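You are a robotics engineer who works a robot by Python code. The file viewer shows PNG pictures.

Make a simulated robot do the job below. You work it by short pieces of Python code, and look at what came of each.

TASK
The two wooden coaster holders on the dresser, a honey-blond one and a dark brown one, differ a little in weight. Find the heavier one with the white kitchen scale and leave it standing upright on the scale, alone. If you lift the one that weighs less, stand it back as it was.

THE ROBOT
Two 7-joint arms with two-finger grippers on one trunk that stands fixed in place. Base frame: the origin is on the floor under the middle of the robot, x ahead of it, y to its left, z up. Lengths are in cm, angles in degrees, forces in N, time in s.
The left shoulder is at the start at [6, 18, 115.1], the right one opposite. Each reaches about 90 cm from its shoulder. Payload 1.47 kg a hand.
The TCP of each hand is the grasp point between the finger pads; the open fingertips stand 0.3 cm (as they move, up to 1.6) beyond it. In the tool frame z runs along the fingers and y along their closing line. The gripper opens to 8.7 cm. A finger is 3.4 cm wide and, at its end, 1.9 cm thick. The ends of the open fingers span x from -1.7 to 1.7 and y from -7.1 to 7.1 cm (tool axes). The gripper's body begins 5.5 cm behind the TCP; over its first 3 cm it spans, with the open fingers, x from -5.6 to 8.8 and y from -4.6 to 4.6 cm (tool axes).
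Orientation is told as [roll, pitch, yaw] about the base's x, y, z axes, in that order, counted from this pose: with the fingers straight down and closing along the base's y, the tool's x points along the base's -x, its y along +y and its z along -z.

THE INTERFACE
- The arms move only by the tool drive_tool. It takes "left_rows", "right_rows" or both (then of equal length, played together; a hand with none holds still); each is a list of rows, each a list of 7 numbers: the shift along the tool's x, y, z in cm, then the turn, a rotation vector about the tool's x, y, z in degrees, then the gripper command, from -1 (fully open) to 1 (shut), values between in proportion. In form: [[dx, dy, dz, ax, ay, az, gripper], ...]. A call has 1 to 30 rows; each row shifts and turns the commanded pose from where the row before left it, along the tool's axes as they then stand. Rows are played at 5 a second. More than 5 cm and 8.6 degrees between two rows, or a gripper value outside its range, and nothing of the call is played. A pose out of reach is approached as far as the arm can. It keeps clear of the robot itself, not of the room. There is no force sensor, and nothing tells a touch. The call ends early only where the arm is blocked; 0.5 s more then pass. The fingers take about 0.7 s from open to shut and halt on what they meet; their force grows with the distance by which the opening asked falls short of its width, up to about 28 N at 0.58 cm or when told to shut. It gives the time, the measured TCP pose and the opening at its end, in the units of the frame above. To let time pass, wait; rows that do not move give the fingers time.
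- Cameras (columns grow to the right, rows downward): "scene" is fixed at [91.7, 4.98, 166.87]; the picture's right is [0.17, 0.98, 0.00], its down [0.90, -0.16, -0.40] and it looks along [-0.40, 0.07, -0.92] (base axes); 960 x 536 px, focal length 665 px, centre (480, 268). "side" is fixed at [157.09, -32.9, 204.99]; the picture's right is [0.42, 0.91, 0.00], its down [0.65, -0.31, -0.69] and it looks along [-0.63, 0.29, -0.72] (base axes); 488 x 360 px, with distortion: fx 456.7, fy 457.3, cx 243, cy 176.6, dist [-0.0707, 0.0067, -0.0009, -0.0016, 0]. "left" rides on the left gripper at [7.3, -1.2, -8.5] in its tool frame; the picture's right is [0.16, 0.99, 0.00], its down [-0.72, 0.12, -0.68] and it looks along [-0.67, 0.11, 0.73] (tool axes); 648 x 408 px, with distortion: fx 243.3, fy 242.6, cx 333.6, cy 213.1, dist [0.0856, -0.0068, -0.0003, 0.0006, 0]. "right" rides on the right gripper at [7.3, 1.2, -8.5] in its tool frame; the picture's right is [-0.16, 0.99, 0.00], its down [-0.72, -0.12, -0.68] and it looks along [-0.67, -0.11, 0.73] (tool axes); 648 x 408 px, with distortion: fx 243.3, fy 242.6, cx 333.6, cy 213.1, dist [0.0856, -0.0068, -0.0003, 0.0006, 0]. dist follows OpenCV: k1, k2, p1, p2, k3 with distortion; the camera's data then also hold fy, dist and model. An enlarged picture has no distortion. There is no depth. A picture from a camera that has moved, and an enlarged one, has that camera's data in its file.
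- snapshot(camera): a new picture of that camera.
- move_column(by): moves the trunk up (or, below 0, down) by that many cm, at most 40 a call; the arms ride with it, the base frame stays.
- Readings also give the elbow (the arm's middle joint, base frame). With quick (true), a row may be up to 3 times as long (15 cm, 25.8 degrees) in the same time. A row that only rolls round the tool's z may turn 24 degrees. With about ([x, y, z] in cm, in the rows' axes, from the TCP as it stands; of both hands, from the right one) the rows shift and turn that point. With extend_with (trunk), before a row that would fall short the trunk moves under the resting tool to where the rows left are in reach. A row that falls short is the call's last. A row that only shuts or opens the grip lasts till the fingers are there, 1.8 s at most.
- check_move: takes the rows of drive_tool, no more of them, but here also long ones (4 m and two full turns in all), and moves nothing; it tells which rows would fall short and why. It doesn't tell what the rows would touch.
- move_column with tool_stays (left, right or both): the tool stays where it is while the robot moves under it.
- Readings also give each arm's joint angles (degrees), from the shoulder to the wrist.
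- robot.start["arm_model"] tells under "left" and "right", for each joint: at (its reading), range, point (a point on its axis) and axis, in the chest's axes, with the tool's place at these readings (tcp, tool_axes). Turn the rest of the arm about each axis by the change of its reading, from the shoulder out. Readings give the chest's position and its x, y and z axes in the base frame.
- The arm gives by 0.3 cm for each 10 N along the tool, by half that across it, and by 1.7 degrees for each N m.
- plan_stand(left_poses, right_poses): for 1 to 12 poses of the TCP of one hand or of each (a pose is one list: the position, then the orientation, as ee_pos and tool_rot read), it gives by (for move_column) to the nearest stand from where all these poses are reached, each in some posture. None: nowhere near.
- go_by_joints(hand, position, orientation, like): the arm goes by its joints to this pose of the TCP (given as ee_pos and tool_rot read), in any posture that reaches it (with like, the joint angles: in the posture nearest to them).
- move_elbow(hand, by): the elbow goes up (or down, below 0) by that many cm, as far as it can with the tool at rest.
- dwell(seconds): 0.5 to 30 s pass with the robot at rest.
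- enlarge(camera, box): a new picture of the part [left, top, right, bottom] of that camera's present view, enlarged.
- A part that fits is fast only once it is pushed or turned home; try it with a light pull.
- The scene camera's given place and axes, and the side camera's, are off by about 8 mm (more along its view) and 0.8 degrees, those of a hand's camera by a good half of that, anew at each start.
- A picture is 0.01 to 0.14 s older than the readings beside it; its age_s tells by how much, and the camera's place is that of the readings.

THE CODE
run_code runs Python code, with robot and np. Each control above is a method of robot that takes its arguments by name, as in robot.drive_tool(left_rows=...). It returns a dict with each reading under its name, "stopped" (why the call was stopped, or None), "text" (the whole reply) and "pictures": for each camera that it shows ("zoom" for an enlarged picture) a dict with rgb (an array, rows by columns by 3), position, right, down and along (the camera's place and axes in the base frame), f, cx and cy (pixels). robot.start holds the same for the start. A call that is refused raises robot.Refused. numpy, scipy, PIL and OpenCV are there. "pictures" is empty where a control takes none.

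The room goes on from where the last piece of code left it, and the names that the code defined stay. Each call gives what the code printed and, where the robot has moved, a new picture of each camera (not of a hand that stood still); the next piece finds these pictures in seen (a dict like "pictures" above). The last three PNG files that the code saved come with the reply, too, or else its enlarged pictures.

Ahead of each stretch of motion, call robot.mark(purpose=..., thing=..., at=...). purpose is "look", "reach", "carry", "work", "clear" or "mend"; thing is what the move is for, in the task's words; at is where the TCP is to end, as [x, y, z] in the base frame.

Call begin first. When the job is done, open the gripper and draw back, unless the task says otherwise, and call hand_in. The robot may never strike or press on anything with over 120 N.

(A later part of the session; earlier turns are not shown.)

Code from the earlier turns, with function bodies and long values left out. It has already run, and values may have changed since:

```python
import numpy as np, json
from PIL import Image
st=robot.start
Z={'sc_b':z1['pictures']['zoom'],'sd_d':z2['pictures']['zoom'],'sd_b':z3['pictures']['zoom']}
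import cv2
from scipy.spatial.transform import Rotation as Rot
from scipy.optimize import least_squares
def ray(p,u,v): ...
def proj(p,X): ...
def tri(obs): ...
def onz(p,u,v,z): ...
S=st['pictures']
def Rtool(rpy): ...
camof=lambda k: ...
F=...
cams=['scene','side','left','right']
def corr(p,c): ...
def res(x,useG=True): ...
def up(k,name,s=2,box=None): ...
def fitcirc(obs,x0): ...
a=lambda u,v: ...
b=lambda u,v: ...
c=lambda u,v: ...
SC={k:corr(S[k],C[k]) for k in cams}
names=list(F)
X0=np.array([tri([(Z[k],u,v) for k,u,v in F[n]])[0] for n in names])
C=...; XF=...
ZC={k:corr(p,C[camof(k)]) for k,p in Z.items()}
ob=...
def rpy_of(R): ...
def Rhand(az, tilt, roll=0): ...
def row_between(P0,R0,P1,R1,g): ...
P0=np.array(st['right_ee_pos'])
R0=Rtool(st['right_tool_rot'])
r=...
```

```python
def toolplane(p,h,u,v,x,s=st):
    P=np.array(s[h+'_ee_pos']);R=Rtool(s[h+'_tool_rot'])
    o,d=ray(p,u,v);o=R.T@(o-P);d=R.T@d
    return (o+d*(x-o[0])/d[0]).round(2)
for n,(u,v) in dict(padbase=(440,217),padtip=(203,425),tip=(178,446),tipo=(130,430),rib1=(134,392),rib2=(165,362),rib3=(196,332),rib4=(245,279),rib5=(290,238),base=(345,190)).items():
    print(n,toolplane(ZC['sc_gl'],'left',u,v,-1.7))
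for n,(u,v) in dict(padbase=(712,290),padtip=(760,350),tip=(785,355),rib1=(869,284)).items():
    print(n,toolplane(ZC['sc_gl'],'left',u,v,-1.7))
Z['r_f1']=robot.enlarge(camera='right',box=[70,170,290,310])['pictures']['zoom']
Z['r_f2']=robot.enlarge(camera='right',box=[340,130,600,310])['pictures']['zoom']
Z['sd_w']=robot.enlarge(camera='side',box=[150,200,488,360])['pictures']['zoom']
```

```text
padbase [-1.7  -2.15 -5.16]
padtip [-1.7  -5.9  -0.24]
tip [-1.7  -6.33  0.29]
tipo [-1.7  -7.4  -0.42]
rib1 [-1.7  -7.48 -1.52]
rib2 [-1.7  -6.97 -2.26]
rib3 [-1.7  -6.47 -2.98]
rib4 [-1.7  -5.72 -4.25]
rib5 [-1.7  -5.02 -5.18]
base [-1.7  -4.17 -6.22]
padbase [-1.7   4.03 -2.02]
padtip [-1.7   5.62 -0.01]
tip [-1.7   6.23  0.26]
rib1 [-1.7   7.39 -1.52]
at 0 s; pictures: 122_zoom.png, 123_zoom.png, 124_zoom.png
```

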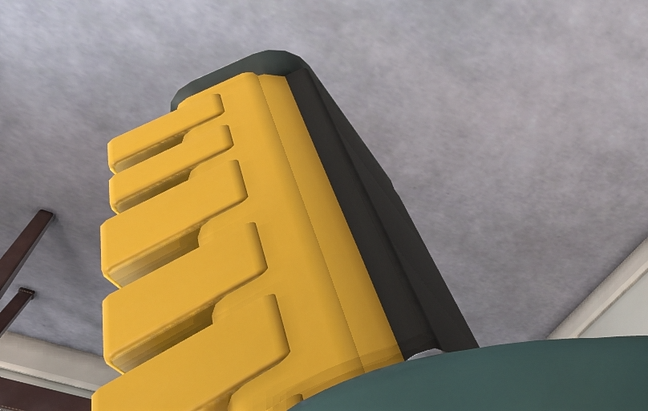

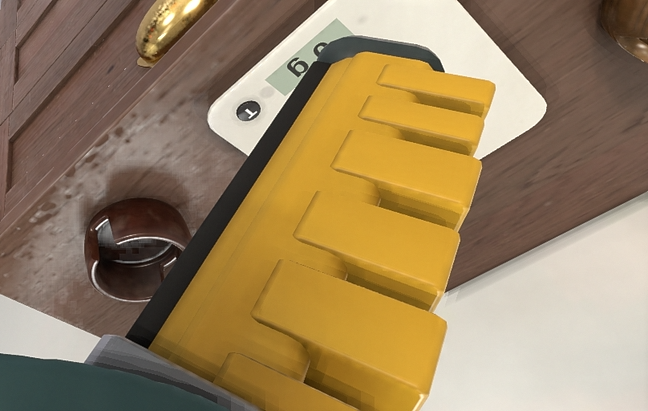

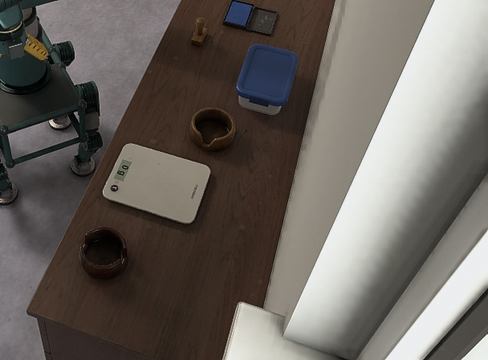

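```python
ob=[(ZC['sc_b'],u,v) for u,v in[(455,117),(622,270),(322,240),(490,408),(560,385),(361,155),(570,165),(603,340)]]+\
   [(ZC['l_b'],u,v) for u,v in[(300,170),(200,220),(427,250),(330,339),(400,312),(390,195)]]+\
   [(ZC['sd_b'],u,v) for u,v in[(215,98),(155,145),(290,148),(260,194),(175,111)]]
fb=fitcirc(ob,[73,30,84.6,4.5]);print(fb)
def overlay(p,circs,name,s=2,pts=()):
    im=cv2.resize(p['rgb'],None,fx=s,fy=s,interpolation=cv2.INTER_CUBIC)
    im=(255*(im/255.)**0.75).astype(np.uint8)
    th=np.radians(np.arange(0,360,5))
    cols=[(0,255,0),(255,0,0),(0,255,255),(255,255,0),(255,0,255),(255,255,255)]
    for i,(x,y,z,r) in enumerate(circs):
        q=proj(p,np.c_[x+r*np.cos(th),y+r*np.sin(th),0*th+z])
        for u,v in q: cv2.circle(im,(int(round((u+.5)*s)),int(round((v+.5)*s))),2,cols[i%6],-1)
    for X in pts:
        u,v=proj(p,X)[0]; cv2.circle(im,(int(round((u+.5)*s)),int(round((v+.5)*s))),2,(255,255,255),-1)
    if name: Image.fromarray(im).save(name)
    return im
dc=[(93.4,-8.15,84.93,4.18),(93.4,-8.15,84.85,4.95),(93.4,-8.15,82.6,5.25),(93.4,-8.15,80.3,4.8),(93.4,-8.15,81.1,4.2)]
overlay(ZC['sd_d'],dc,'a.png',2);overlay(ZC['r_d'],dc,'b.png',2)
x,y,z,r=fb[0]
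bc=[(x,y,z,r),(x,y,z-.1,5.28),(x,y,82.6,5.55),(x,y,80.3,5.1),(x,y,81.1,4.5)]
overlay(ZC['l_b'],bc,'c.png',2);
```

```text
(array([73.46, 29.82, 85.03,  4.55]), array([ 0.05,  0.04,  0.05,  0.01, -0.07,  0.02, -0.  , -0.07,  0.  ,
       -0.01,  0.03,  0.12,  0.02,  0.06, -0.07,  0.01, -0.03, -0.05,
       -0.13]))
at 0 s; pictures: a.png, b.png, c.png
```

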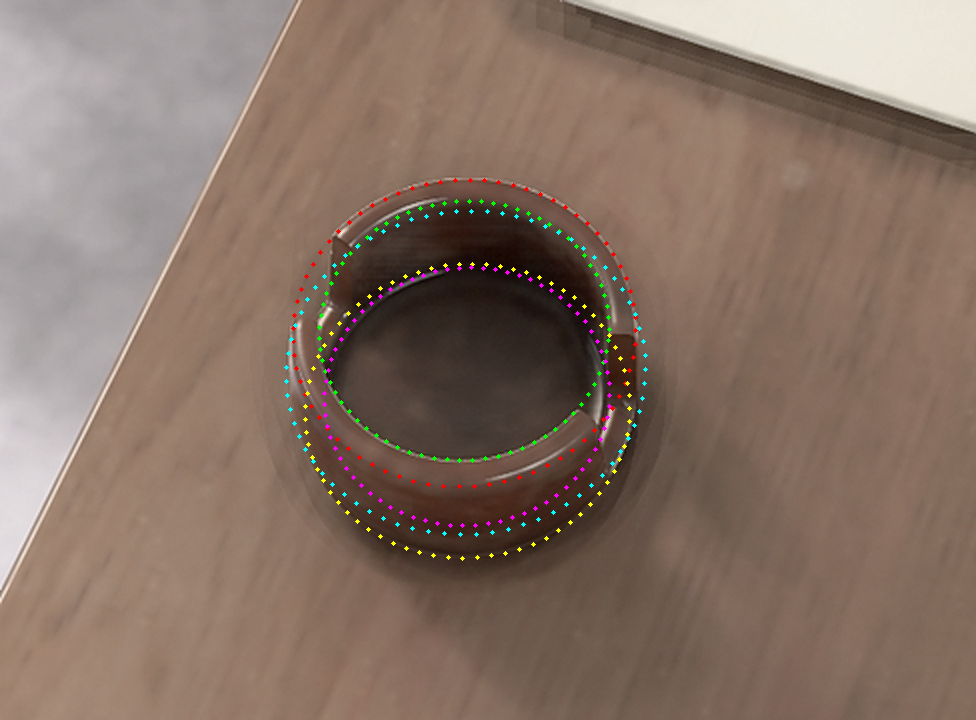

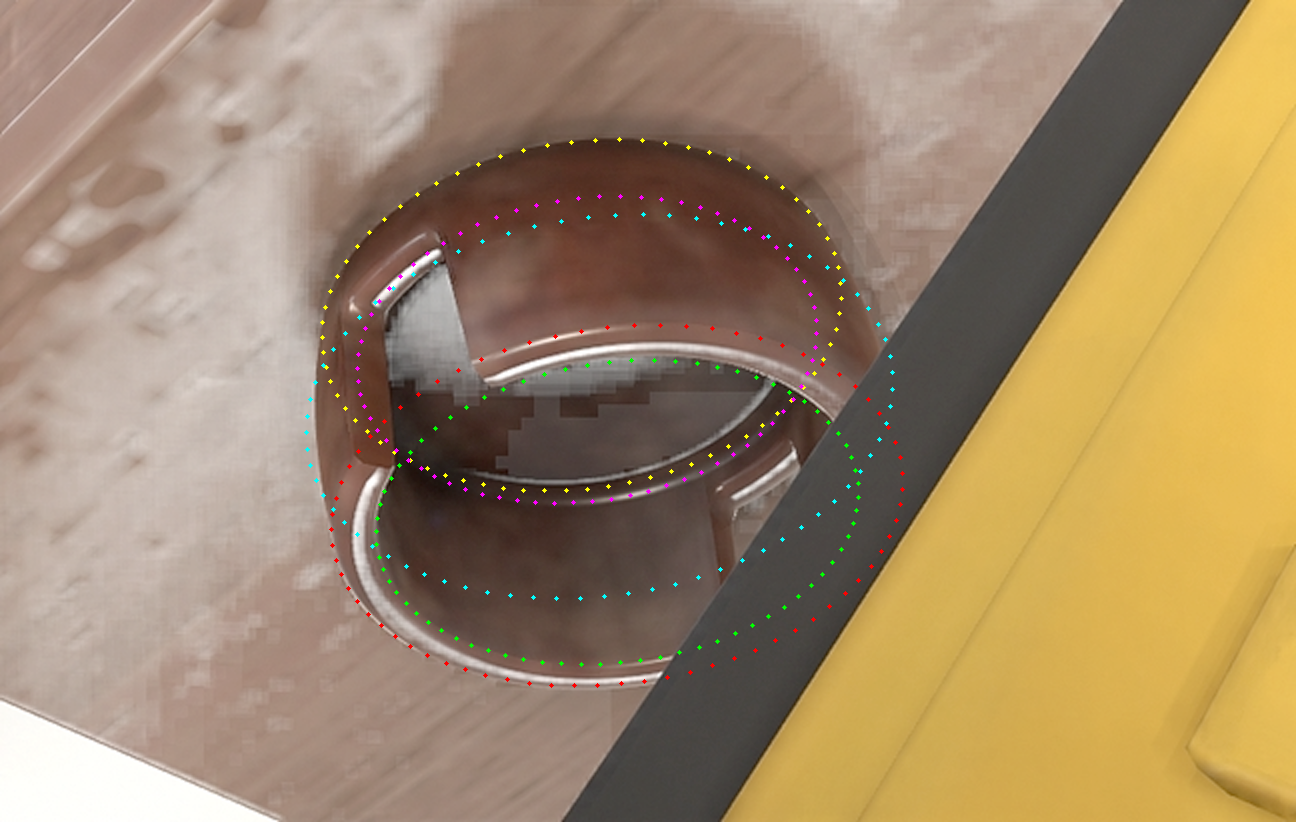

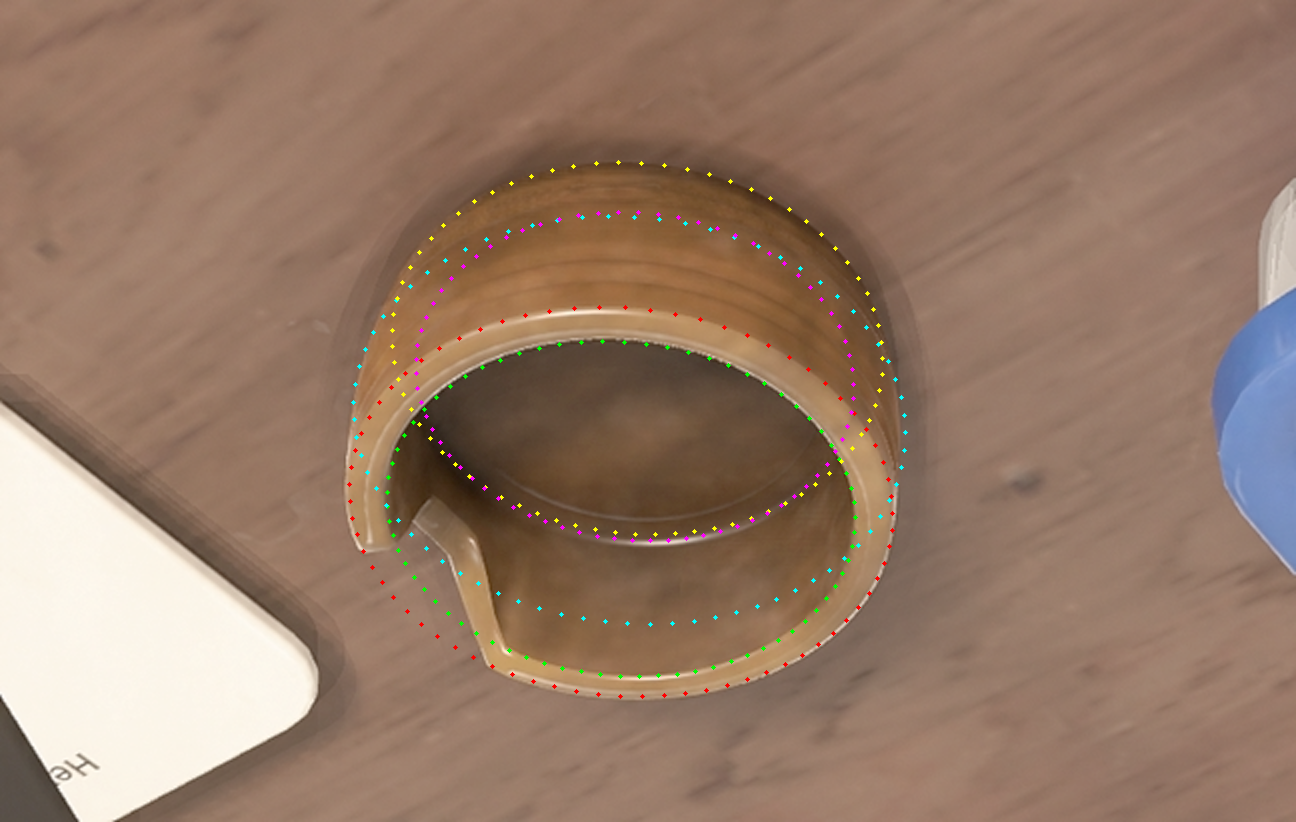

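```python
AM=st['arm_model']
def fk(h,q,chest=(3.07,-0.04,100.05),allj=False):
    m=AM[h];R=np.eye(3);t=np.zeros(3);J=[]
    for i in range(7):
        ax=np.array(m['axis'][i],float);ax/=np.linalg.norm(ax);p=np.array(m['point'][i],float)
        J.append(R@p+t+chest)
        Ri=Rot.from_rotvec(ax*np.radians(q[i]-m['at'][i])).as_matrix()
        t=R@(p-Ri@p)+t;R=R@Ri
    P=R@np.array(m['tcp'])+t+chest;Rt=R@np.array(m['tool_axes']).T
    return (P,Rt,J) if allj else (P,Rt)
def ik(h,P,R,q0,chest=(3.07,-0.04,100.05),w=0.003):
    lo,hi=np.array(AM[h]['range']).T
    def r(q):
        p,Rt=fk(h,q,chest)
        return np.r_[p-P,Rot.from_matrix(Rt.T@R).as_rotvec(degrees=True)*0.3,w*(q-q0)]
    s=least_squares(r,np.clip(q0,lo+.1,hi-.1),bounds=(lo,hi));return s.x,np.linalg.norm(s.fun[:6])
SH={'left':np.array([6.07,17.93,100.05]),'right':np.array([6.07,-18.01,100.05])}
def wdist(h,P,R): return np.linalg.norm(np.array(P)-19.24*R[:,2]-SH[h])
# finger model: pivots at y=+-1,z=-7.05
def fingerpts(opening,side):
    be=np.radians(38*opening/8.7);pts=[]
    for z in np.r_[np.arange(-4.6,0.8,0.25),np.arange(0.8,1.56,0.15)]:
        e=max(0,z-0.95);hw=1.7-0.6+np.sqrt(max(0,0.36-e*e));th=2.2 if z<0.3 else 2.2-(z-0.3)*0.45
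        xs=np.linspace(-hw,hw,9);ns=np.linspace(0,th,7)
        L=[(x,n) for x in xs for n in ns if (abs(x)==hw or n in(0,th) or z>1.5)]
        for x,n in L:
            dy,dz=n-1.0,z+7.05
            pts.append((x,side*(1.0+dy*np.cos(be)+dz*np.sin(be)),-7.05-dy*np.sin(be)+dz*np.cos(be)))
    return np.array(pts)
DK=dict(O=np.array([93.4,-8.15]),top=84.93,ri=4.18,ro=5.1,H=4.65)
BL=dict(O=np.array([73.46,29.82]),top=85.03,ri=4.55,ro=5.5,H=4.75)
def sdist(W,Hd,O=None):
    O=Hd['O'] if O is None else O
    r=np.linalg.norm(W[:,:2]-O,axis=1);dr=np.maximum(Hd['ri']-r,r-Hd['ro']);dz=W[:,2]-Hd['top']
    d=np.where((dr>0)&(dz>0),np.hypot(dr,dz),np.maximum(dr,dz))
    return d
def clear(P,R,op,Hd,O=None):
    out=[]
    for s in(-1,1):
        W=fingerpts(op,s)@R.T+P;out.append((round(sdist(W,Hd,O).min(),2),round(Hd['top']-W[:,2].min(),2)))
    return out
# search for hook poses: the lower/inner finger inside the near wall, wrist within reach
def hook_eval(az,phi,rho,op,lat,depth):
    R=Rhand(az,phi,180+rho);side=1 if (R[:,1]@[0,-1,0])>0 else -1
    if abs(rho)>60: side=1 if R[2,1]<0 else -1
    f=fingerpts(op,side)@R.T;low=f[np.argmin(f[:,2])]
    u=DK['O']-SH['right'][:2];u/=np.linalg.norm(u);v=np.array([-u[1],u[0]])
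    sub=f[f[:,2]<low[2]+depth];cen=(sub[:,:2]@v).max()/2+(sub[:,:2]@v).min()/2
    P=np.r_[DK['O']+v*(lat-cen),DK['top']-depth-low[2]]
    while wdist('right',P,R)>69.4: P[:2]-=u*0.05
    W=f+P;inside=np.linalg.norm(W[np.argmin(W[:,2]),:2]-DK['O'])<DK['ri']
    return P,R,side,inside,sdist(W,DK).min(),sdist(fingerpts(op,-side)@R.T+P,DK).min()
for rho in(0,-30,30,-60,60,90):
  for op in(2,5,8.7):
    best=None
    for phi in(50,55,60,65,70,75,80):
      for az in(-4,6,16,26):
        P,R,side,ins,ci,co=hook_eval(az,phi,rho,op,0,1.2)
        be=np.radians(38*op/8.7);d=R@np.array([0,side*np.sin(be),np.cos(be)])
        slope=np.degrees(np.arcsin(-d[2]))
        if ins and ci>0.25 and co>0.3 and(best is None or slope>best[0]): best=(round(slope),phi,az,round(ci,2),round(co,2),P.round(1))
    print(rho,op,best)
```

```text
0 2 None
0 5 None
0 8.7 None
-30 2 None
-30 5 None
-30 8.7 None
30 2 None
30 5 None
30 8.7 None
-60 2 None
-60 5 None
-60 8.7 None
60 2 None
60 5 None
60 8.7 None
90 2 None
90 5 (37, 75, 6, np.float64(0.27), np.float64(5.7), array([93.2, -8.2, 88.5]))
90 8.7 None
at 0 s; pictures: none, as the robot has not moved
```

```python
u_=DK['O']-SH['right'][:2];u_/=np.linalg.norm(u_);v_=np.array([-u_[1],u_[0]])
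def hook_eval(az,phi,rho,op,lat,depth,side,reach=69.6):
    R=Rhand(az,phi,180+rho)
    f=fingerpts(op,side)@R.T;low=f[np.argmin(f[:,2])]
    sub=f[f[:,2]<low[2]+depth];cen=(sub[:,:2]@v_).max()/2+(sub[:,:2]@v_).min()/2
    P=np.r_[DK['O']+v_*(lat-cen)+u_*5,DK['top']-depth-low[2]]
    for i in range(4): P[:2]-=u_*(wdist('right',P,R)-reach)
    W=f+P;inside=np.linalg.norm(W[np.argmin(W[:,2]),:2]-DK['O'])<DK['ri']
    return P,R,inside,sdist(W,DK).min(),sdist(fingerpts(op,-side)@R.T+P,DK).min()
print(Rhand(0,60,180).round(2))
for rho,op in[(0,0),(0,5),(0,6.5),(-20,5),(20,5),(-45,3),(-45,6),(45,3),(45,6),(90,0),(90,3),(90,5),(90,7)]:
  for phi in(58,64,70,76,82):
    best=None
    for az in(-4,6,16,26):
      for side in(-1,1):
        for depth in np.arange(0.4,2.6,0.2):
            P,R,ins,ci,co=hook_eval(az,phi,rho,op,0,depth,side)
            if not(ins and ci>0 and co>0): break
            be=np.radians(38*op/8.7);d=R@np.array([0,side*np.sin(be),np.cos(be)])
            if best is None or depth>best[0]: best=(round(float(depth),1),round(np.degrees(np.arcsin(-d[2]))),az,side)
    print((rho,op,phi),best,end=' | ')
  print()
```

```text
[[ 0.5   0.    0.87]
 [ 0.   -1.    0.  ]
 [ 0.87  0.   -0.5 ]]
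(0, 0, 58) (0.4, 32, -4, 1) | (0, 0, 64) (0.8, 26, 16, -1) | (0, 0, 70) (0.8, 20, 16, 1) | (0, 0, 76) (0.6, 14, 16, 1) | (0, 0, 82) (0.4, 8, -4, -1) | 
(0, 5, 58) (1.2, 29, 16, 1) | (0, 5, 64) (1.2, 24, 26, 1) | (0, 5, 70) (1.2, 19, 26, 1) | (0, 5, 76) (1.0, 13, 16, 1) | (0, 5, 82) (0.6, 7, 16, 1) | 
(0, 6.5, 58) (1.0, 28, 26, 1) | (0, 6.5, 64) (1.2, 23, 26, 1) | (0, 6.5, 70) (1.2, 18, 16, 1) | (0, 6.5, 76) (0.8, 12, 26, 1) | (0, 6.5, 82) (0.4, 7, -4, -1) | 
(-20, 5, 58) (1.2, 23, 16, 1) | (-20, 5, 64) (1.2, 31, -4, -1) | (-20, 5, 70) (1.4, 26, -4, -1) | (-20, 5, 76) (1.2, 20, 6, -1) | (-20, 5, 82) (1.0, 15, -4, -1) | 
(20, 5, 58) (1.2, 23, -4, -1) | (20, 5, 64) (1.2, 31, 26, 1) | (20, 5, 70) (1.4, 26, 16, 1) | (20, 5, 76) (1.2, 20, 26, 1) | (20, 5, 82) (1.0, 15, 16, 1) | 
(-45, 3, 58) (0.4, 41, -4, -1) | (-45, 3, 64) (1.2, 35, 6, -1) | (-45, 3, 70) (1.4, 29, 6, -1) | (-45, 3, 76) (1.4, 23, 6, -1) | (-45, 3, 82) (1.0, 17, 6, -1) | 
(-45, 6, 58) (0.8, 12, 16, 1) | (-45, 6, 64) (0.6, 42, -4, -1) | (-45, 6, 70) (1.4, 37, -4, -1) | (-45, 6, 76) (1.4, 31, 6, -1) | (-45, 6, 82) (1.6, 26, -4, -1) | 
(45, 3, 58) (0.4, 41, 6, 1) | (45, 3, 64) (1.2, 35, 16, 1) | (45, 3, 70) (1.4, 29, 16, 1) | (45, 3, 76) (1.4, 23, 16, 1) | (45, 3, 82) (1.0, 17, 16, 1) | 
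(45, 6, 58) (0.8, 12, -4, -1) | (45, 6, 64) (0.6, 42, 16, 1) | (45, 6, 70) (1.4, 37, 16, 1) | (45, 6, 76) (1.4, 31, 26, 1) | (45, 6, 82) (1.6, 26, 16, 1) | 
(90, 0, 58) (0.6, 32, 6, 1) | (90, 0, 64) (0.8, 26, 6, 1) | (90, 0, 70) (1.0, 20, 6, 1) | (90, 0, 76) (0.8, 14, 6, 1) | (90, 0, 82) (0.4, 8, -4, 1) | 
(90, 3, 58) (0.4, 45, 6, 1) | (90, 3, 64) (1.0, 39, 6, 1) | (90, 3, 70) (1.4, 33, 6, 1) | (90, 3, 76) (1.4, 27, 6, 1) | (90, 3, 82) (1.2, 21, 6, 1) | 
(90, 5, 58) None | (90, 5, 64) (0.6, 48, 6, 1) | (90, 5, 70) (1.4, 42, 6, 1) | (90, 5, 76) (1.8, 36, 6, 1) | (90, 5, 82) (1.6, 30, 6, 1) | 
(90, 7, 58) None | (90, 7, 64) None | (90, 7, 70) (1.0, 51, 6, 1) | (90, 7, 76) (1.8, 45, 6, 1) | (90, 7, 82) (1.8, 39, 6, 1) |
at 0 s; pictures: none, as the robot has not moved
```

```python
def grasp_pose(Hd,O,az,phi,roll,dz,s,r,base=None):
    R=Rhand(az,phi,roll);a_=np.array([np.cos(np.radians(az)),np.sin(np.radians(az))]);n_=np.array([-a_[1],a_[0]])
    top=Hd['top'] if base is None else base+Hd['H']
    return np.r_[np.array(O)+a_*s+n_*r,top+dz],R
ql=np.array(st['left_joint angles']);qr=np.array(st['right_joint angles'])
for O,az,base in((BL['O'],0,None),([81.9,11.3],5,81.95)):
    P,R=grasp_pose(BL,O,az,25,0,-0.85,0,4.8,base);q,e=ik('left',P,R,ql)
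    print('L',P.round(1),round(wdist('left',P,R),1),q.round(0),round(e,2),[clear(P,R,op,BL) for op in(4,2,1.5,1.2)] if base is None else '')
On=DK['O']-u_*4.0
for nm,(P,R) in dict(hook=hook_eval(22,66,28,5.5,0.3,1.2,1,69.4)[:2],grasp=grasp_pose(DK,On,22,50,180,0.0,0.25,4.35),scale=grasp_pose(DK,[81.9,11.3],33,50,180,0.0,0.25,4.35,81.95)).items():
    print(nm,P.round(1),round(wdist('right',P,R),1))
    for q7 in(-150,150):
        q,e=ik('right',P,R,np.array([-15,70,-9,25,0,25,q7]));print('   ',q.round(0),round(e,2))
P,R=grasp_pose(DK,On,22,50,180,0.0,0.25,4.35)
for op in(4,3,2,1.6,1.3,1.0): print(op,clear(P,R,op,DK,On))
```

```text
L [73.5 34.6 84.2] 61.6 [ 15.  50.   2.  70. -24.  32.  -2.] 0.0 [[(np.float64(0.57), np.float64(2.67)), (np.float64(1.13), np.float64(2.67))], [(np.float64(0.03), np.float64(2.8)), (np.float64(0.24), np.float64(2.8))], [(np.float64(-0.16), np.float64(2.8)), (np.float64(0.02), np.float64(2.8))], [(np.float64(-0.21), np.float64(2.8)), (np.float64(-0.12), np.float64(2.8))]]
L [81.5 16.1 85.9] 67.4 [ -5.  66.  -4.  46. -26.  46.  19.] 0.01 
hook [91.3 -4.8 87.3] 69.4
    [   4.   82.   30.   32.  -33.   10. -172.] 0.01
    [ -1.  81.  12.  32.  15.   9. 157.] 0.0
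grasp [88.  -4.5 84.9] 68.8
    [   9.   84.   53.   38.  -81.   32. -172.] 0.17
    [ -7.  77.  -5.  37.   5.  21. 153.] 0.0
scale [79.7 15.1 86.6] 66.2
    [ -17.   74.    8.   52.  -37.   15. -172.] 0.01
    [-24.  74.  -8.  52.   6.  13. 159.] 0.0
4 [(np.float64(1.16), np.float64(1.99)), (np.float64(0.33), np.float64(1.99))]
3 [(np.float64(0.73), np.float64(2.05)), (np.float64(0.15), np.float64(2.05))]
2 [(np.float64(0.26), np.float64(2.08)), (np.float64(-0.01), np.float64(2.08))]
1.6 [(np.float64(0.06), np.float64(2.08)), (np.float64(-0.13), np.float64(2.08))]
1.3 [(np.float64(-0.08), np.float64(2.08)), (np.float64(-0.16), np.float64(2.08))]
1.0 [(np.float64(-0.22), np.float64(2.08)), (np.float64(-0.24), np.float64(2.08))]
at 0 s; pictures: none, as the robot has not moved
```

```python
from scipy.interpolate import PchipInterpolator
from scipy.spatial.transform import Slerp
G_=lambda w: float(np.clip(1-2*w/8.7,-1,1))
cur={h:(np.array(st[h+'_ee_pos']),Rtool(st[h+'_tool_rot']),8.7) for h in('left','right')}
last=None
def upd(r,ops={}):
    global last
    last=r
    for h in('left','right'):
        if h+'_ee_pos' in r: cur[h]=(np.array(r[h+'_ee_pos']),Rtool(r[h+'_tool_rot']),ops.get(h,cur[h][2]))
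def path(h,wps,n,ease=True):
    # wps: list of (P,R,opening); smooth path from the present pose through them, n rows
    W=[cur[h]]+[(np.array(p,float),R,o) for p,R,o in wps]
    d=[max(np.linalg.norm(b[0]-a[0]),Rot.from_matrix(a[1].T@b[1]).magnitude()*30,1e-2) for a,b in zip(W,W[1:])]
    s=np.r_[0,np.cumsum(d)];s/=s[-1]
    t=np.arange(1,n+1)/n
    if ease: t=0.35*t+0.65*(1-np.cos(np.pi*t))/2
    t=np.clip(t,0,1)
    Ps=PchipInterpolator(s,[w[0] for w in W])(t);Rs=Slerp(s,Rot.from_matrix([w[1] for w in W]))(t).as_matrix();os_=np.interp(t,s,[w[2] for w in W])
    return list(zip(Ps,Rs,os_))
def rows_of(h,poses):
    P,R,_=cur[h];rows=[]
    for p,r,o in poses:
        rows.append([float(x) for x in row_between(P,R,p,r,G_(o))]);P,R=p,r
    return rows
def play(h,poses,check=True):
    rows=rows_of(h,poses)
    if check:
        c=robot.check_move(**{h+'_rows':rows})
        if 'every row is in reach' not in c['text']: print('CHECK',c['text']);return None
    r=robot.drive_tool(**{h+'_rows':rows});upd(r,{h:poses[-1][2]})
    print('t',r['time'],'stopped',r['stopped'],r[h+'_ee_pos'],r[h+'_tool_rot'],'w',r[h+'_width'],r[h+'_joint angles'],'err',(cur[h][0]-poses[-1][0]).round(2),'chest',r.get('chest position'))
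    return r
Pg,Rg=grasp_pose(BL,BL['O'],0,25,0,-0.85,0,4.75)
Ppre=Pg-7*Rg[:,2]
robot.mark(purpose='reach',thing='honey-blond coaster holder',at=[float(x) for x in Pg.round(1)])
r=robot.move_column(by=-15);upd(r);print(r['text'])
r=play('left',path('left',[(Ppre,Rg,4.2)],11))
```

```text
time: 2.4
left_ee_pos: [46.13, 30.36, 96.57]
left_tool_rot: [0.0, -0.1, 0.0]
left_width: 8.64
left_joint angles: [6.6, 11.3, -2.5, 113.4, -24.0, 54.5, 4.9]
left_elbow: [16.78, 31.27, 132.27]
right_ee_pos: [58.9, -13.51, 94.49]
right_tool_rot: [0.1, 0.0, 0.0]
right_width: 8.68
right_joint angles: [-15.7, 35.4, -9.1, 90.0, -17.1, 58.9, 17.5]
right_elbow: [29.53, -22.12, 127.99]
trunk travel left (down, up): [0.0, 23.0]
chest position: [2.96, 0.05, 100.27]
chest axes: [[1.0, 0.0, 0.0], [0.0, 1.0, 0.0], [0.0, 0.0, 1.0]]
t 5.1 stopped None [70.43, 34.65, 90.51] [0.0, -25.0, 0.0] w 4.41 [12.9, 40.3, -0.1, 77.5, -21.3, 34.6, -2.9] err [-0.07  0.08 -0.01] chest [2.95, 0.04, 100.26]
at 5 s; pictures: scene, right, left, side
```

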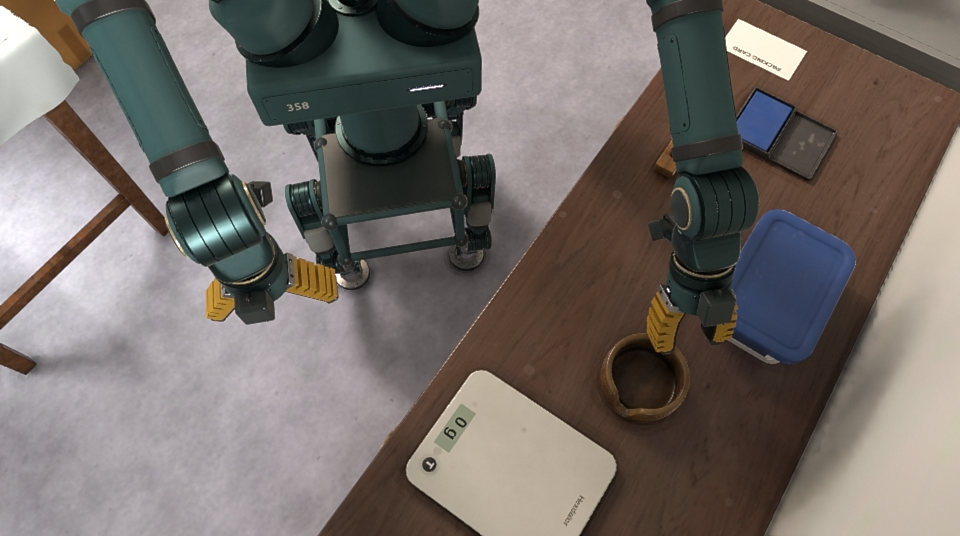

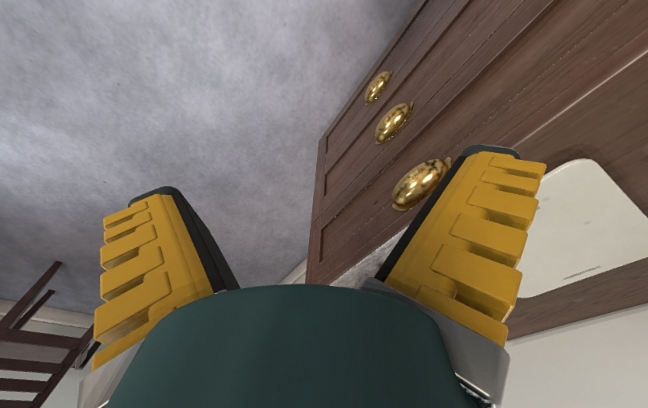

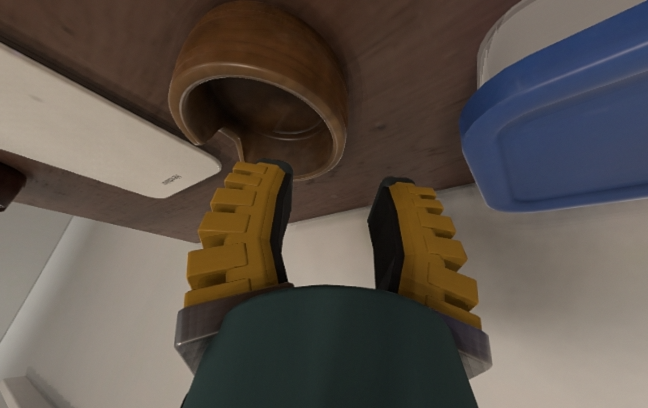

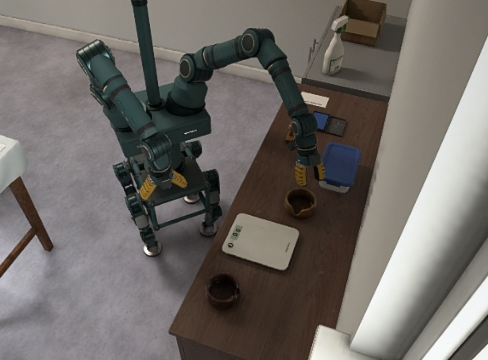

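```python
s1=dict(last)
for h in SH: SH[h]=np.array(last['chest position'])+[3,17.97 if h=='left' else -17.97,0]
Z['l_2']=robot.enlarge(camera='left',box=[150,0,490,310])['pictures']['zoom']
Z['sc_2']=robot.enlarge(camera='scene',box=[590,270,790,430])['pictures']['zoom']
Z['sd_2']=robot.enlarge(camera='side',box=[270,140,350,220])['pictures']['zoom']
for k in('l_2','sc_2','sd_2'): ZC[k]=corr(Z[k],C[camof(k)])
P,R,_=cur['left']
tips=[P+R@np.array([x,y,z]) for x in(-1.7,1.7) for y in(-2.2,2.2) for z in(0,1.4)]
overlay(ZC['l_2'],bc[:2]+bc[3:4],'a.png',2,tips);overlay(ZC['sc_2'],bc[:2],'b.png',2,tips);overlay(ZC['sd_2'],bc[:2],'c.png',2,tips);
```

```text
at 5 s; pictures: a.png, b.png, c.png
```

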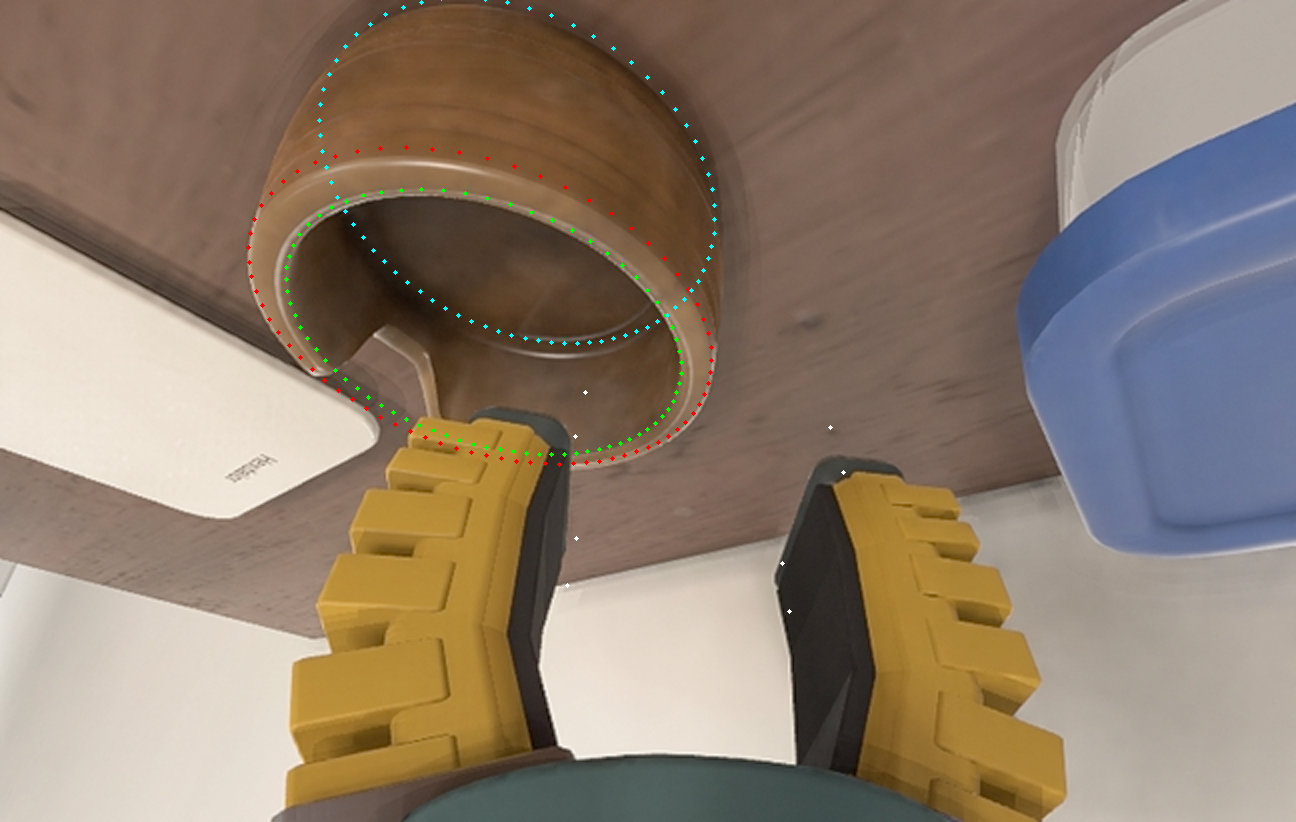

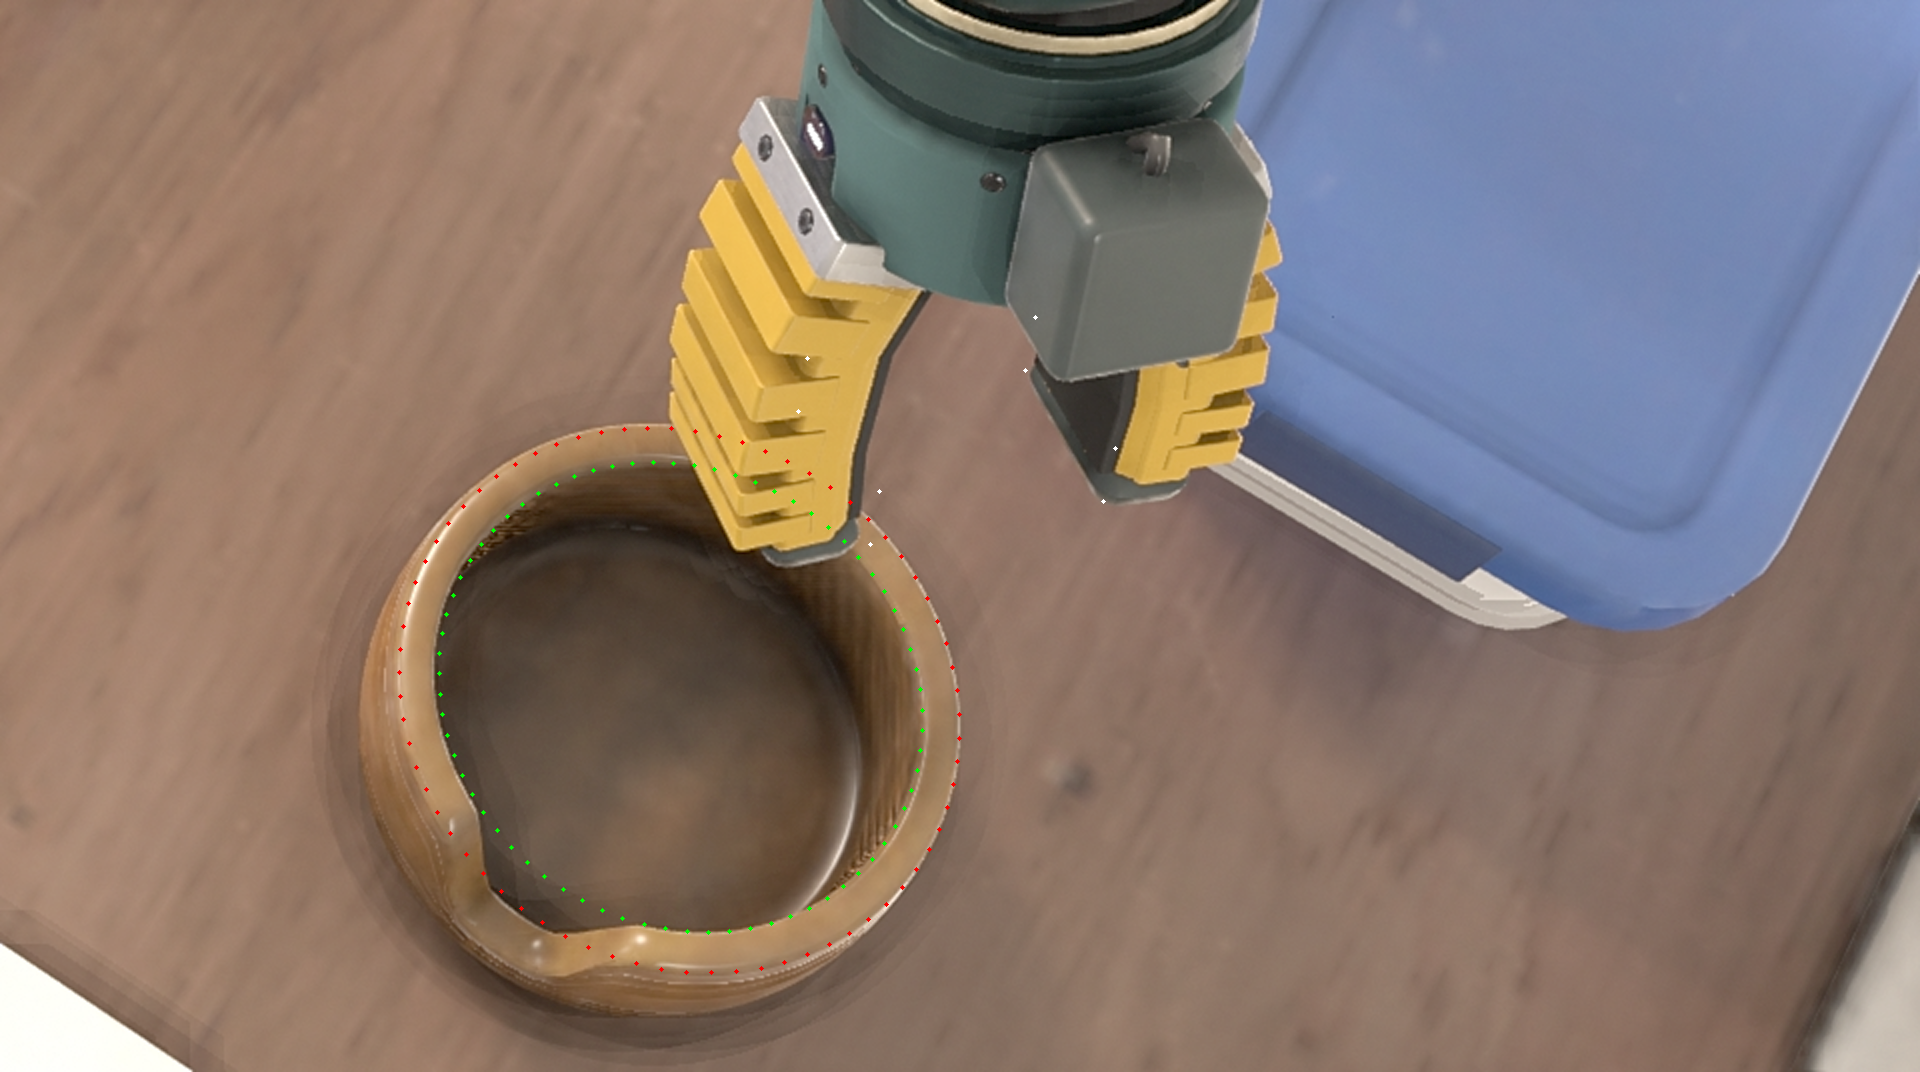

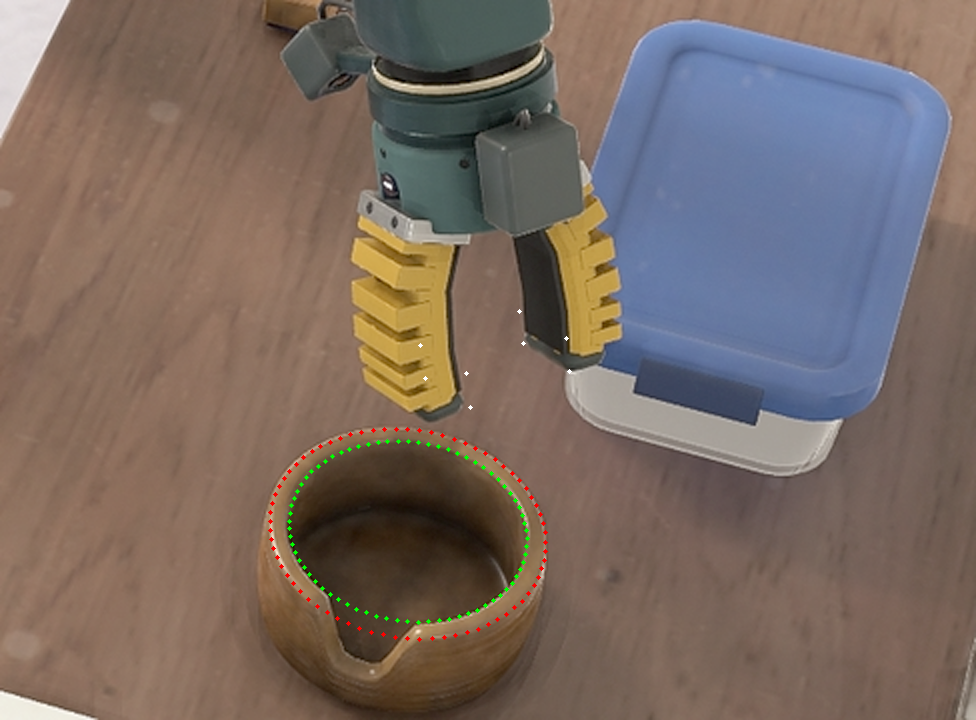

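```python
h2=lambda u,v:(u/2-.25,v/2-.25)
F['knot']=F['knot'][:3]+[('l_2',*h2(806,321))]
F['A']=F['A'][:3]+[('l_2',*h2(330,373))]
Z['l_0']=S['left']
GG=[(st,'left',-1,-1,0,'sc_gl',134,392),(st,'left',-1,1,0,'sc_gl',869,284),(st,'right',-1,-1,0,'sc_gr',143,437),(st,'right',-1,1,0,'sc_gr',832,330),
    (st,'right',-1,-1,0,'sd_g',47,301),(st,'right',-1,1,0,'sd_g',177,265),(st,'left',-1,-1,0,'sd_g',350,126),(st,'left',-1,1,0,'sd_g',454,102),
    (st,'right',1,-1,0,'r_f1',108,143),(st,'right',1,1,0,'r_f2',495,82),(st,'left',1,-1,0,'l_0',136,181),(st,'left',1,1,0,'l_0',513,228),
    (s1,'left',-1,-1,1,'sc_2',*h2(735,549)),(s1,'left',-1,1,1,'sc_2',*h2(1240,455)),(s1,'left',-1,-1,1,'sd_2',*h2(411,412)),(s1,'left',-1,1,1,'sd_2',*h2(620,338)),
    (s1,'left',1,-1,1,'l_2',*h2(414,420)),(s1,'left',1,1,1,'l_2',*h2(957,490))]
def bundle(GG,ng):
    global C,XF,ZC,names
    names=list(F);n=len(names)
    X0=np.array([tri([(Z[k],u,v) for k,u,v in F[m]])[0] for m in names])
    def res(x):
        C=dict(zip(cams,x[:24].reshape(4,6)));X=x[24:24+3*n].reshape(-1,3);g=x[24+3*n:].reshape(-1,3);r=[]
        zc={k:corr(Z[k],C[camof(k)]) for k in set([o[0] for m in names for o in F[m]]+[o[5] for o in GG])}
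        for m,Xi in zip(names,X):
            for k,u,v in F[m]: r+=list((proj(zc[k],Xi)[0]-[u,v])/2.0)
        for s_,h,sx,sy,gi,k,u,v in GG:
            P=np.array(s_[h+'_ee_pos'])+Rtool(s_[h+'_tool_rot'])@(g[gi]*[sx,sy,1])
            r+=list((proj(zc[k],P)[0]-[u,v])/(2.0 if k=='l_0' else 4.0))
        for c_ in cams: r+=list(C[c_]/((1 if c_ in('scene','side') else .55)*np.array([.5,.5,.8,.5,.5,.5])))
        r+=list((g[:,0]-1.6)/.15)
        for grp in(('knot','spot','spot2','knot2','card'),('d1','d2','d3','d4','sspot','bspot')):
            zt=np.array([X[names.index(m)][2] for m in grp]);r+=list((zt-zt.mean())/0.1)
        return np.array(r)
    sol=least_squares(res,np.r_[np.zeros(24),X0.ravel(),np.array([[1.6,7.3,-1.2],[1.6,4.5,0.5],[1.6,3,0.5],[1.6,3,.5]][:ng]).ravel()],loss='soft_l1')
    C=dict(zip(cams,sol.x[:24].reshape(4,6)));XF=dict(zip(names,sol.x[24:24+3*n].reshape(-1,3)))
    ZC={k:corr(p,C[camof(k)]) for k,p in Z.items()}
    print('cost',round(sol.cost,1),'g',sol.x[24+3*n:].round(2),'maxres',np.abs(sol.fun).max().round(1))
    for c_ in cams: print(c_,C[c_].round(2))
    for m in ['knot','A','B','T','d1','sspot','spot','n1','n2','n3']: print(m,XF[m].round(2))
bundle(GG,2)
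ob=[(ZC['sc_b'],u,v) for u,v in[(455,117),(622,270),(322,240),(490,408),(560,385),(361,155),(570,165),(603,340)]]+\
   [(ZC['l_b'],u,v) for u,v in[(300,170),(200,220),(427,250),(330,339),(400,312),(390,195)]]+\
   [(ZC['sd_b'],u,v) for u,v in[(215,98),(155,145),(290,148),(260,194),(175,111)]]+[(ZC['l_2'],*h2(u,v)) for u,v in[(430,195),(290,270),(560,228),(680,370),(640,435)]]
fb=fitcirc(ob,[73,30,84.6,4.5]);print(fb)
print('pad line',[toolplane(ZC['sc_2'],'left',*h2(u,v),-1.7,s1)[1:].tolist() for u,v in[(928,297),(893,350),(875,410),(865,470),(862,515),(850,552),(790,565),(735,549),(742,440),(765,348)]])
print('pad line',[toolplane(ZC['l_2'],'left',*h2(u,v),1.7,s1)[1:].tolist() for u,v in[(858,770),(875,672),(855,545),(833,487),(825,460),(895,465),(957,490),(1040,680),(1065,740)]])
print('pad line',[toolplane(ZC['l_2'],'left',*h2(u,v),1.7,s1)[1:].tolist() for u,v in[(532,748),(507,635),(530,500),(550,450),(560,425),(480,412),(414,420),(317,600),(292,662)]])
```

```text
cost 20.3 g [ 1.7   7.46 -1.31  1.58  4.73  0.96] maxres 2.4
scene [-0.42  0.16 -0.32  0.71  0.35  0.37]
side [ 0.26  0.03  0.58 -0.58  0.32 -0.67]
left [ 0.23 -0.46 -0.69 -0.3  -0.32 -0.27]
right [ 0.65  0.13  0.59  0.24  0.29 -0.17]
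knot [75.6  38.48 80.02]
A [75.01 25.49 84.7 ]
B [77.71 27.95 84.78]
T [79.08  0.75 81.85]
d1 [72.27  5.95 81.76]
sspot [77.01 13.19 81.74]
spot [69.1  15.77 80.06]
n1 [ 89.47 -10.25  84.67]
n2 [ 91.4  -12.19  84.72]
n3 [97.77 -6.07 84.69]
(array([73.45, 29.93, 84.73,  4.56]), array([ 0.03,  0.02,  0.07,  0.03, -0.07,  0.02, -0.04, -0.08,  0.01,
       -0.01,  0.03,  0.16,  0.05,  0.07, -0.06,  0.04, -0.06, -0.08,
       -0.1 , -0.  , -0.09,  0.05,  0.  , -0.01]))
pad line [[-1.89, -4.69], [-2.37, -3.51], [-2.51, -2.05], [-2.5, -0.51], [-2.41, 0.7], [-2.52, 1.66], [-3.64, 1.72], [-4.74, 1.0], [-4.91, -1.89], [-4.74, -4.14]]
pad line [[1.67, -4.99], [2.15, -3.61], [2.34, -1.21], [2.22, 0.21], [2.2, 0.98], [3.52, 1.14], [4.52, 0.62], [4.41, -3.45], [4.37, -4.33]]
pad line [[-1.82, -5.08], [-2.36, -3.64], [-2.53, -1.12], [-2.44, 0.18], [-2.39, 0.93], [-3.71, 0.99], [-4.63, 0.49], [-4.58, -3.43], [-4.49, -4.32]]
at 5 s; pictures: none, as the robot has not moved
```

```python
BL.update(O=np.array([73.45,29.93]),top=84.73,H=4.68)
Pg,Rg=grasp_pose(BL,BL['O'],0,25,0,-1.3,-0.4,4.93)
robot.mark(purpose='reach',thing='honey-blond coaster holder',at=[float(x) for x in Pg.round(1)])
ps=path('left',[(Pg,Rg,4.0)],7)
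ps+=[(Pg,Rg,2.6),(Pg,Rg,1.6),(Pg,Rg,0)]
r=play('left',ps)
Z['l_3']=robot.enlarge(camera='left',box=[130,40,490,330])['pictures']['zoom']
Z['sc_3']=robot.enlarge(camera='scene',box=[580,300,760,435])['pictures']['zoom']
Z['sd_3']=robot.enlarge(camera='side',box=[270,150,350,230])['pictures']['zoom']
s3=dict(last)
```

```text
t 8.5 stopped None [73.09, 34.71, 83.47] [-0.1, -25.1, 0.1] w 0.3 [14.5, 49.9, -0.4, 71.3, -21.2, 30.8, -3.6] err [ 0.04 -0.15  0.04] chest [2.94, 0.04, 100.26]
at 9 s; pictures: scene, left, side, 134_zoom.png, 135_zoom.png, 136_zoom.png
```

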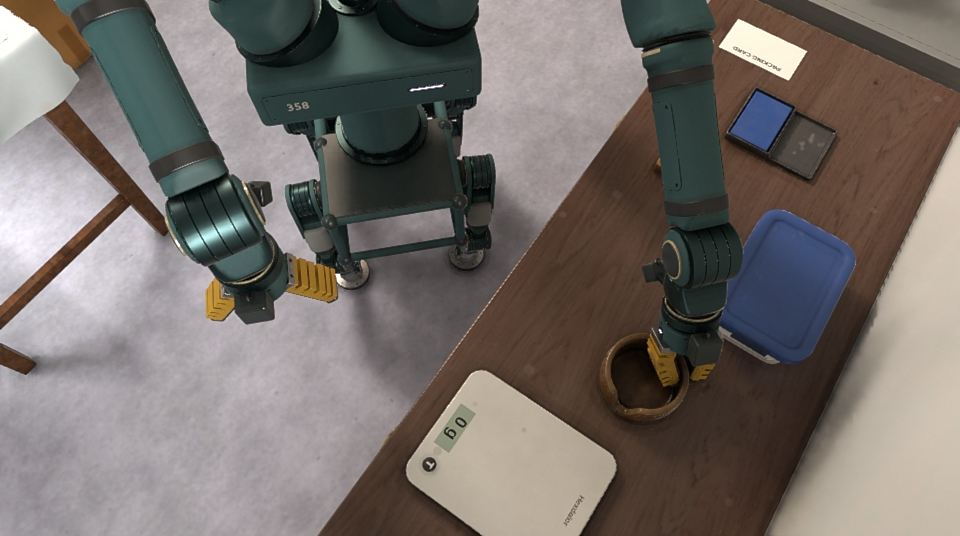

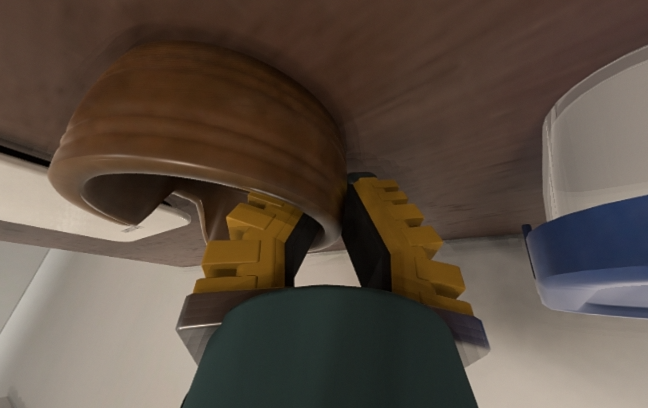

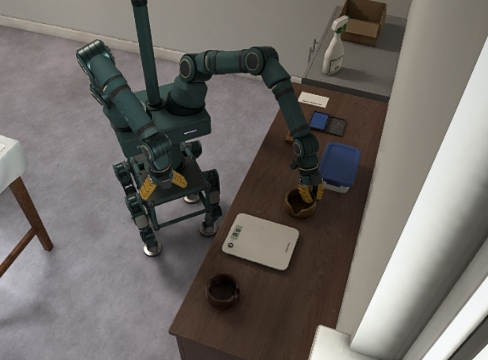

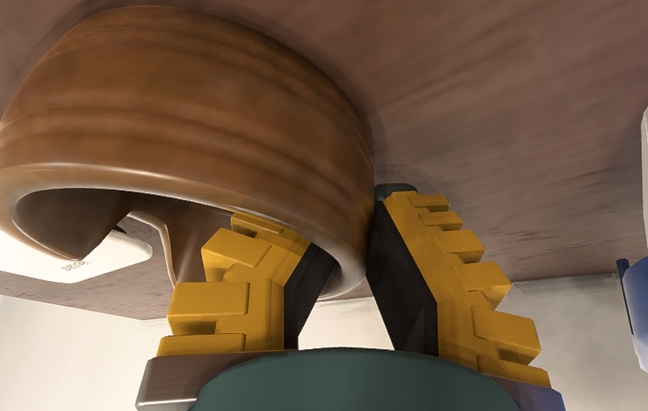

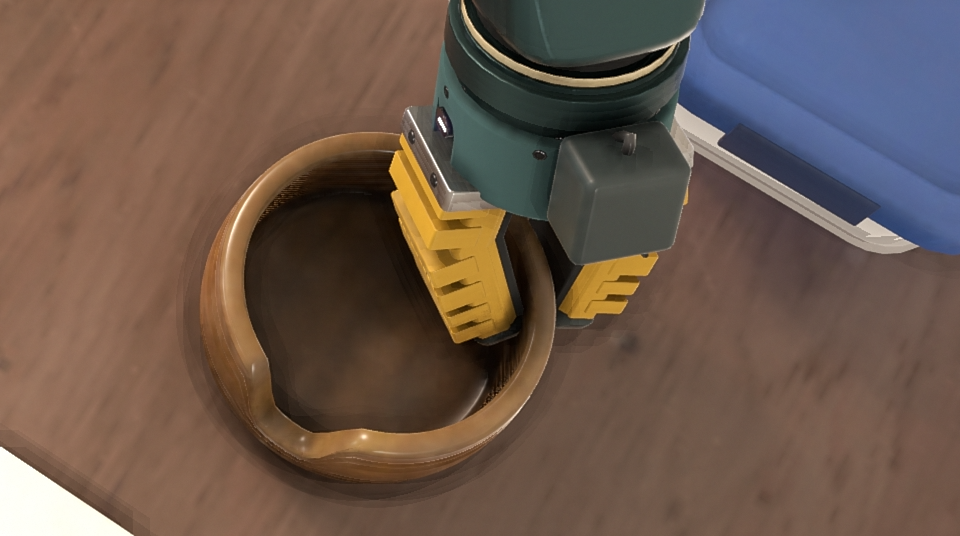

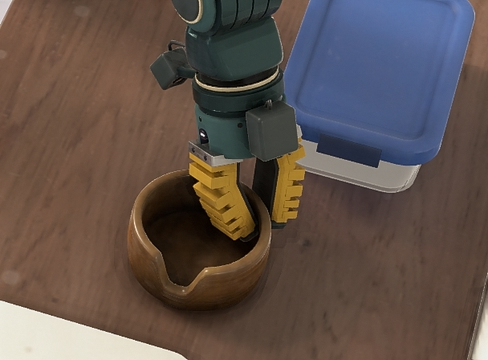

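```python
PgB,RgB=cur['left'][0].copy(),Rg.copy()
Ps=PgB+np.r_[np.array([82.0,11.4])-BL['O'],1.72]
robot.mark(purpose='carry',thing='honey-blond coaster holder',at=[float(x) for x in Ps.round(1)])
ps=path('left',[(PgB+[0.2,-0.5,3.8],RgB,0),((PgB+Ps)/2+[0,0,5],RgB,0),(Ps+[0,0,2.0],RgB,0)],15)
r=play('left',ps)
Z['l_4']=robot.enlarge(camera='left',box=[20,20,450,300])['pictures']['zoom']
Z['sc_4']=robot.enlarge(camera='scene',box=[400,380,640,536])['pictures']['zoom']
Z['sd_4']=robot.enlarge(camera='side',box=[215,185,315,275])['pictures']['zoom']
s4=dict(last)
```

```text
t 11.9 stopped None [81.65, 16.14, 86.77] [0.1, -24.8, -0.1] w 0.0 [-4.1, 66.2, -4.2, 43.9, -21.7, 47.1, 10.4] err [ 0.01 -0.04 -0.42] chest [2.96, 0.05, 100.26]
at 12 s; pictures: scene, left, side, 140_zoom.png, 141_zoom.png, 142_zoom.png
```

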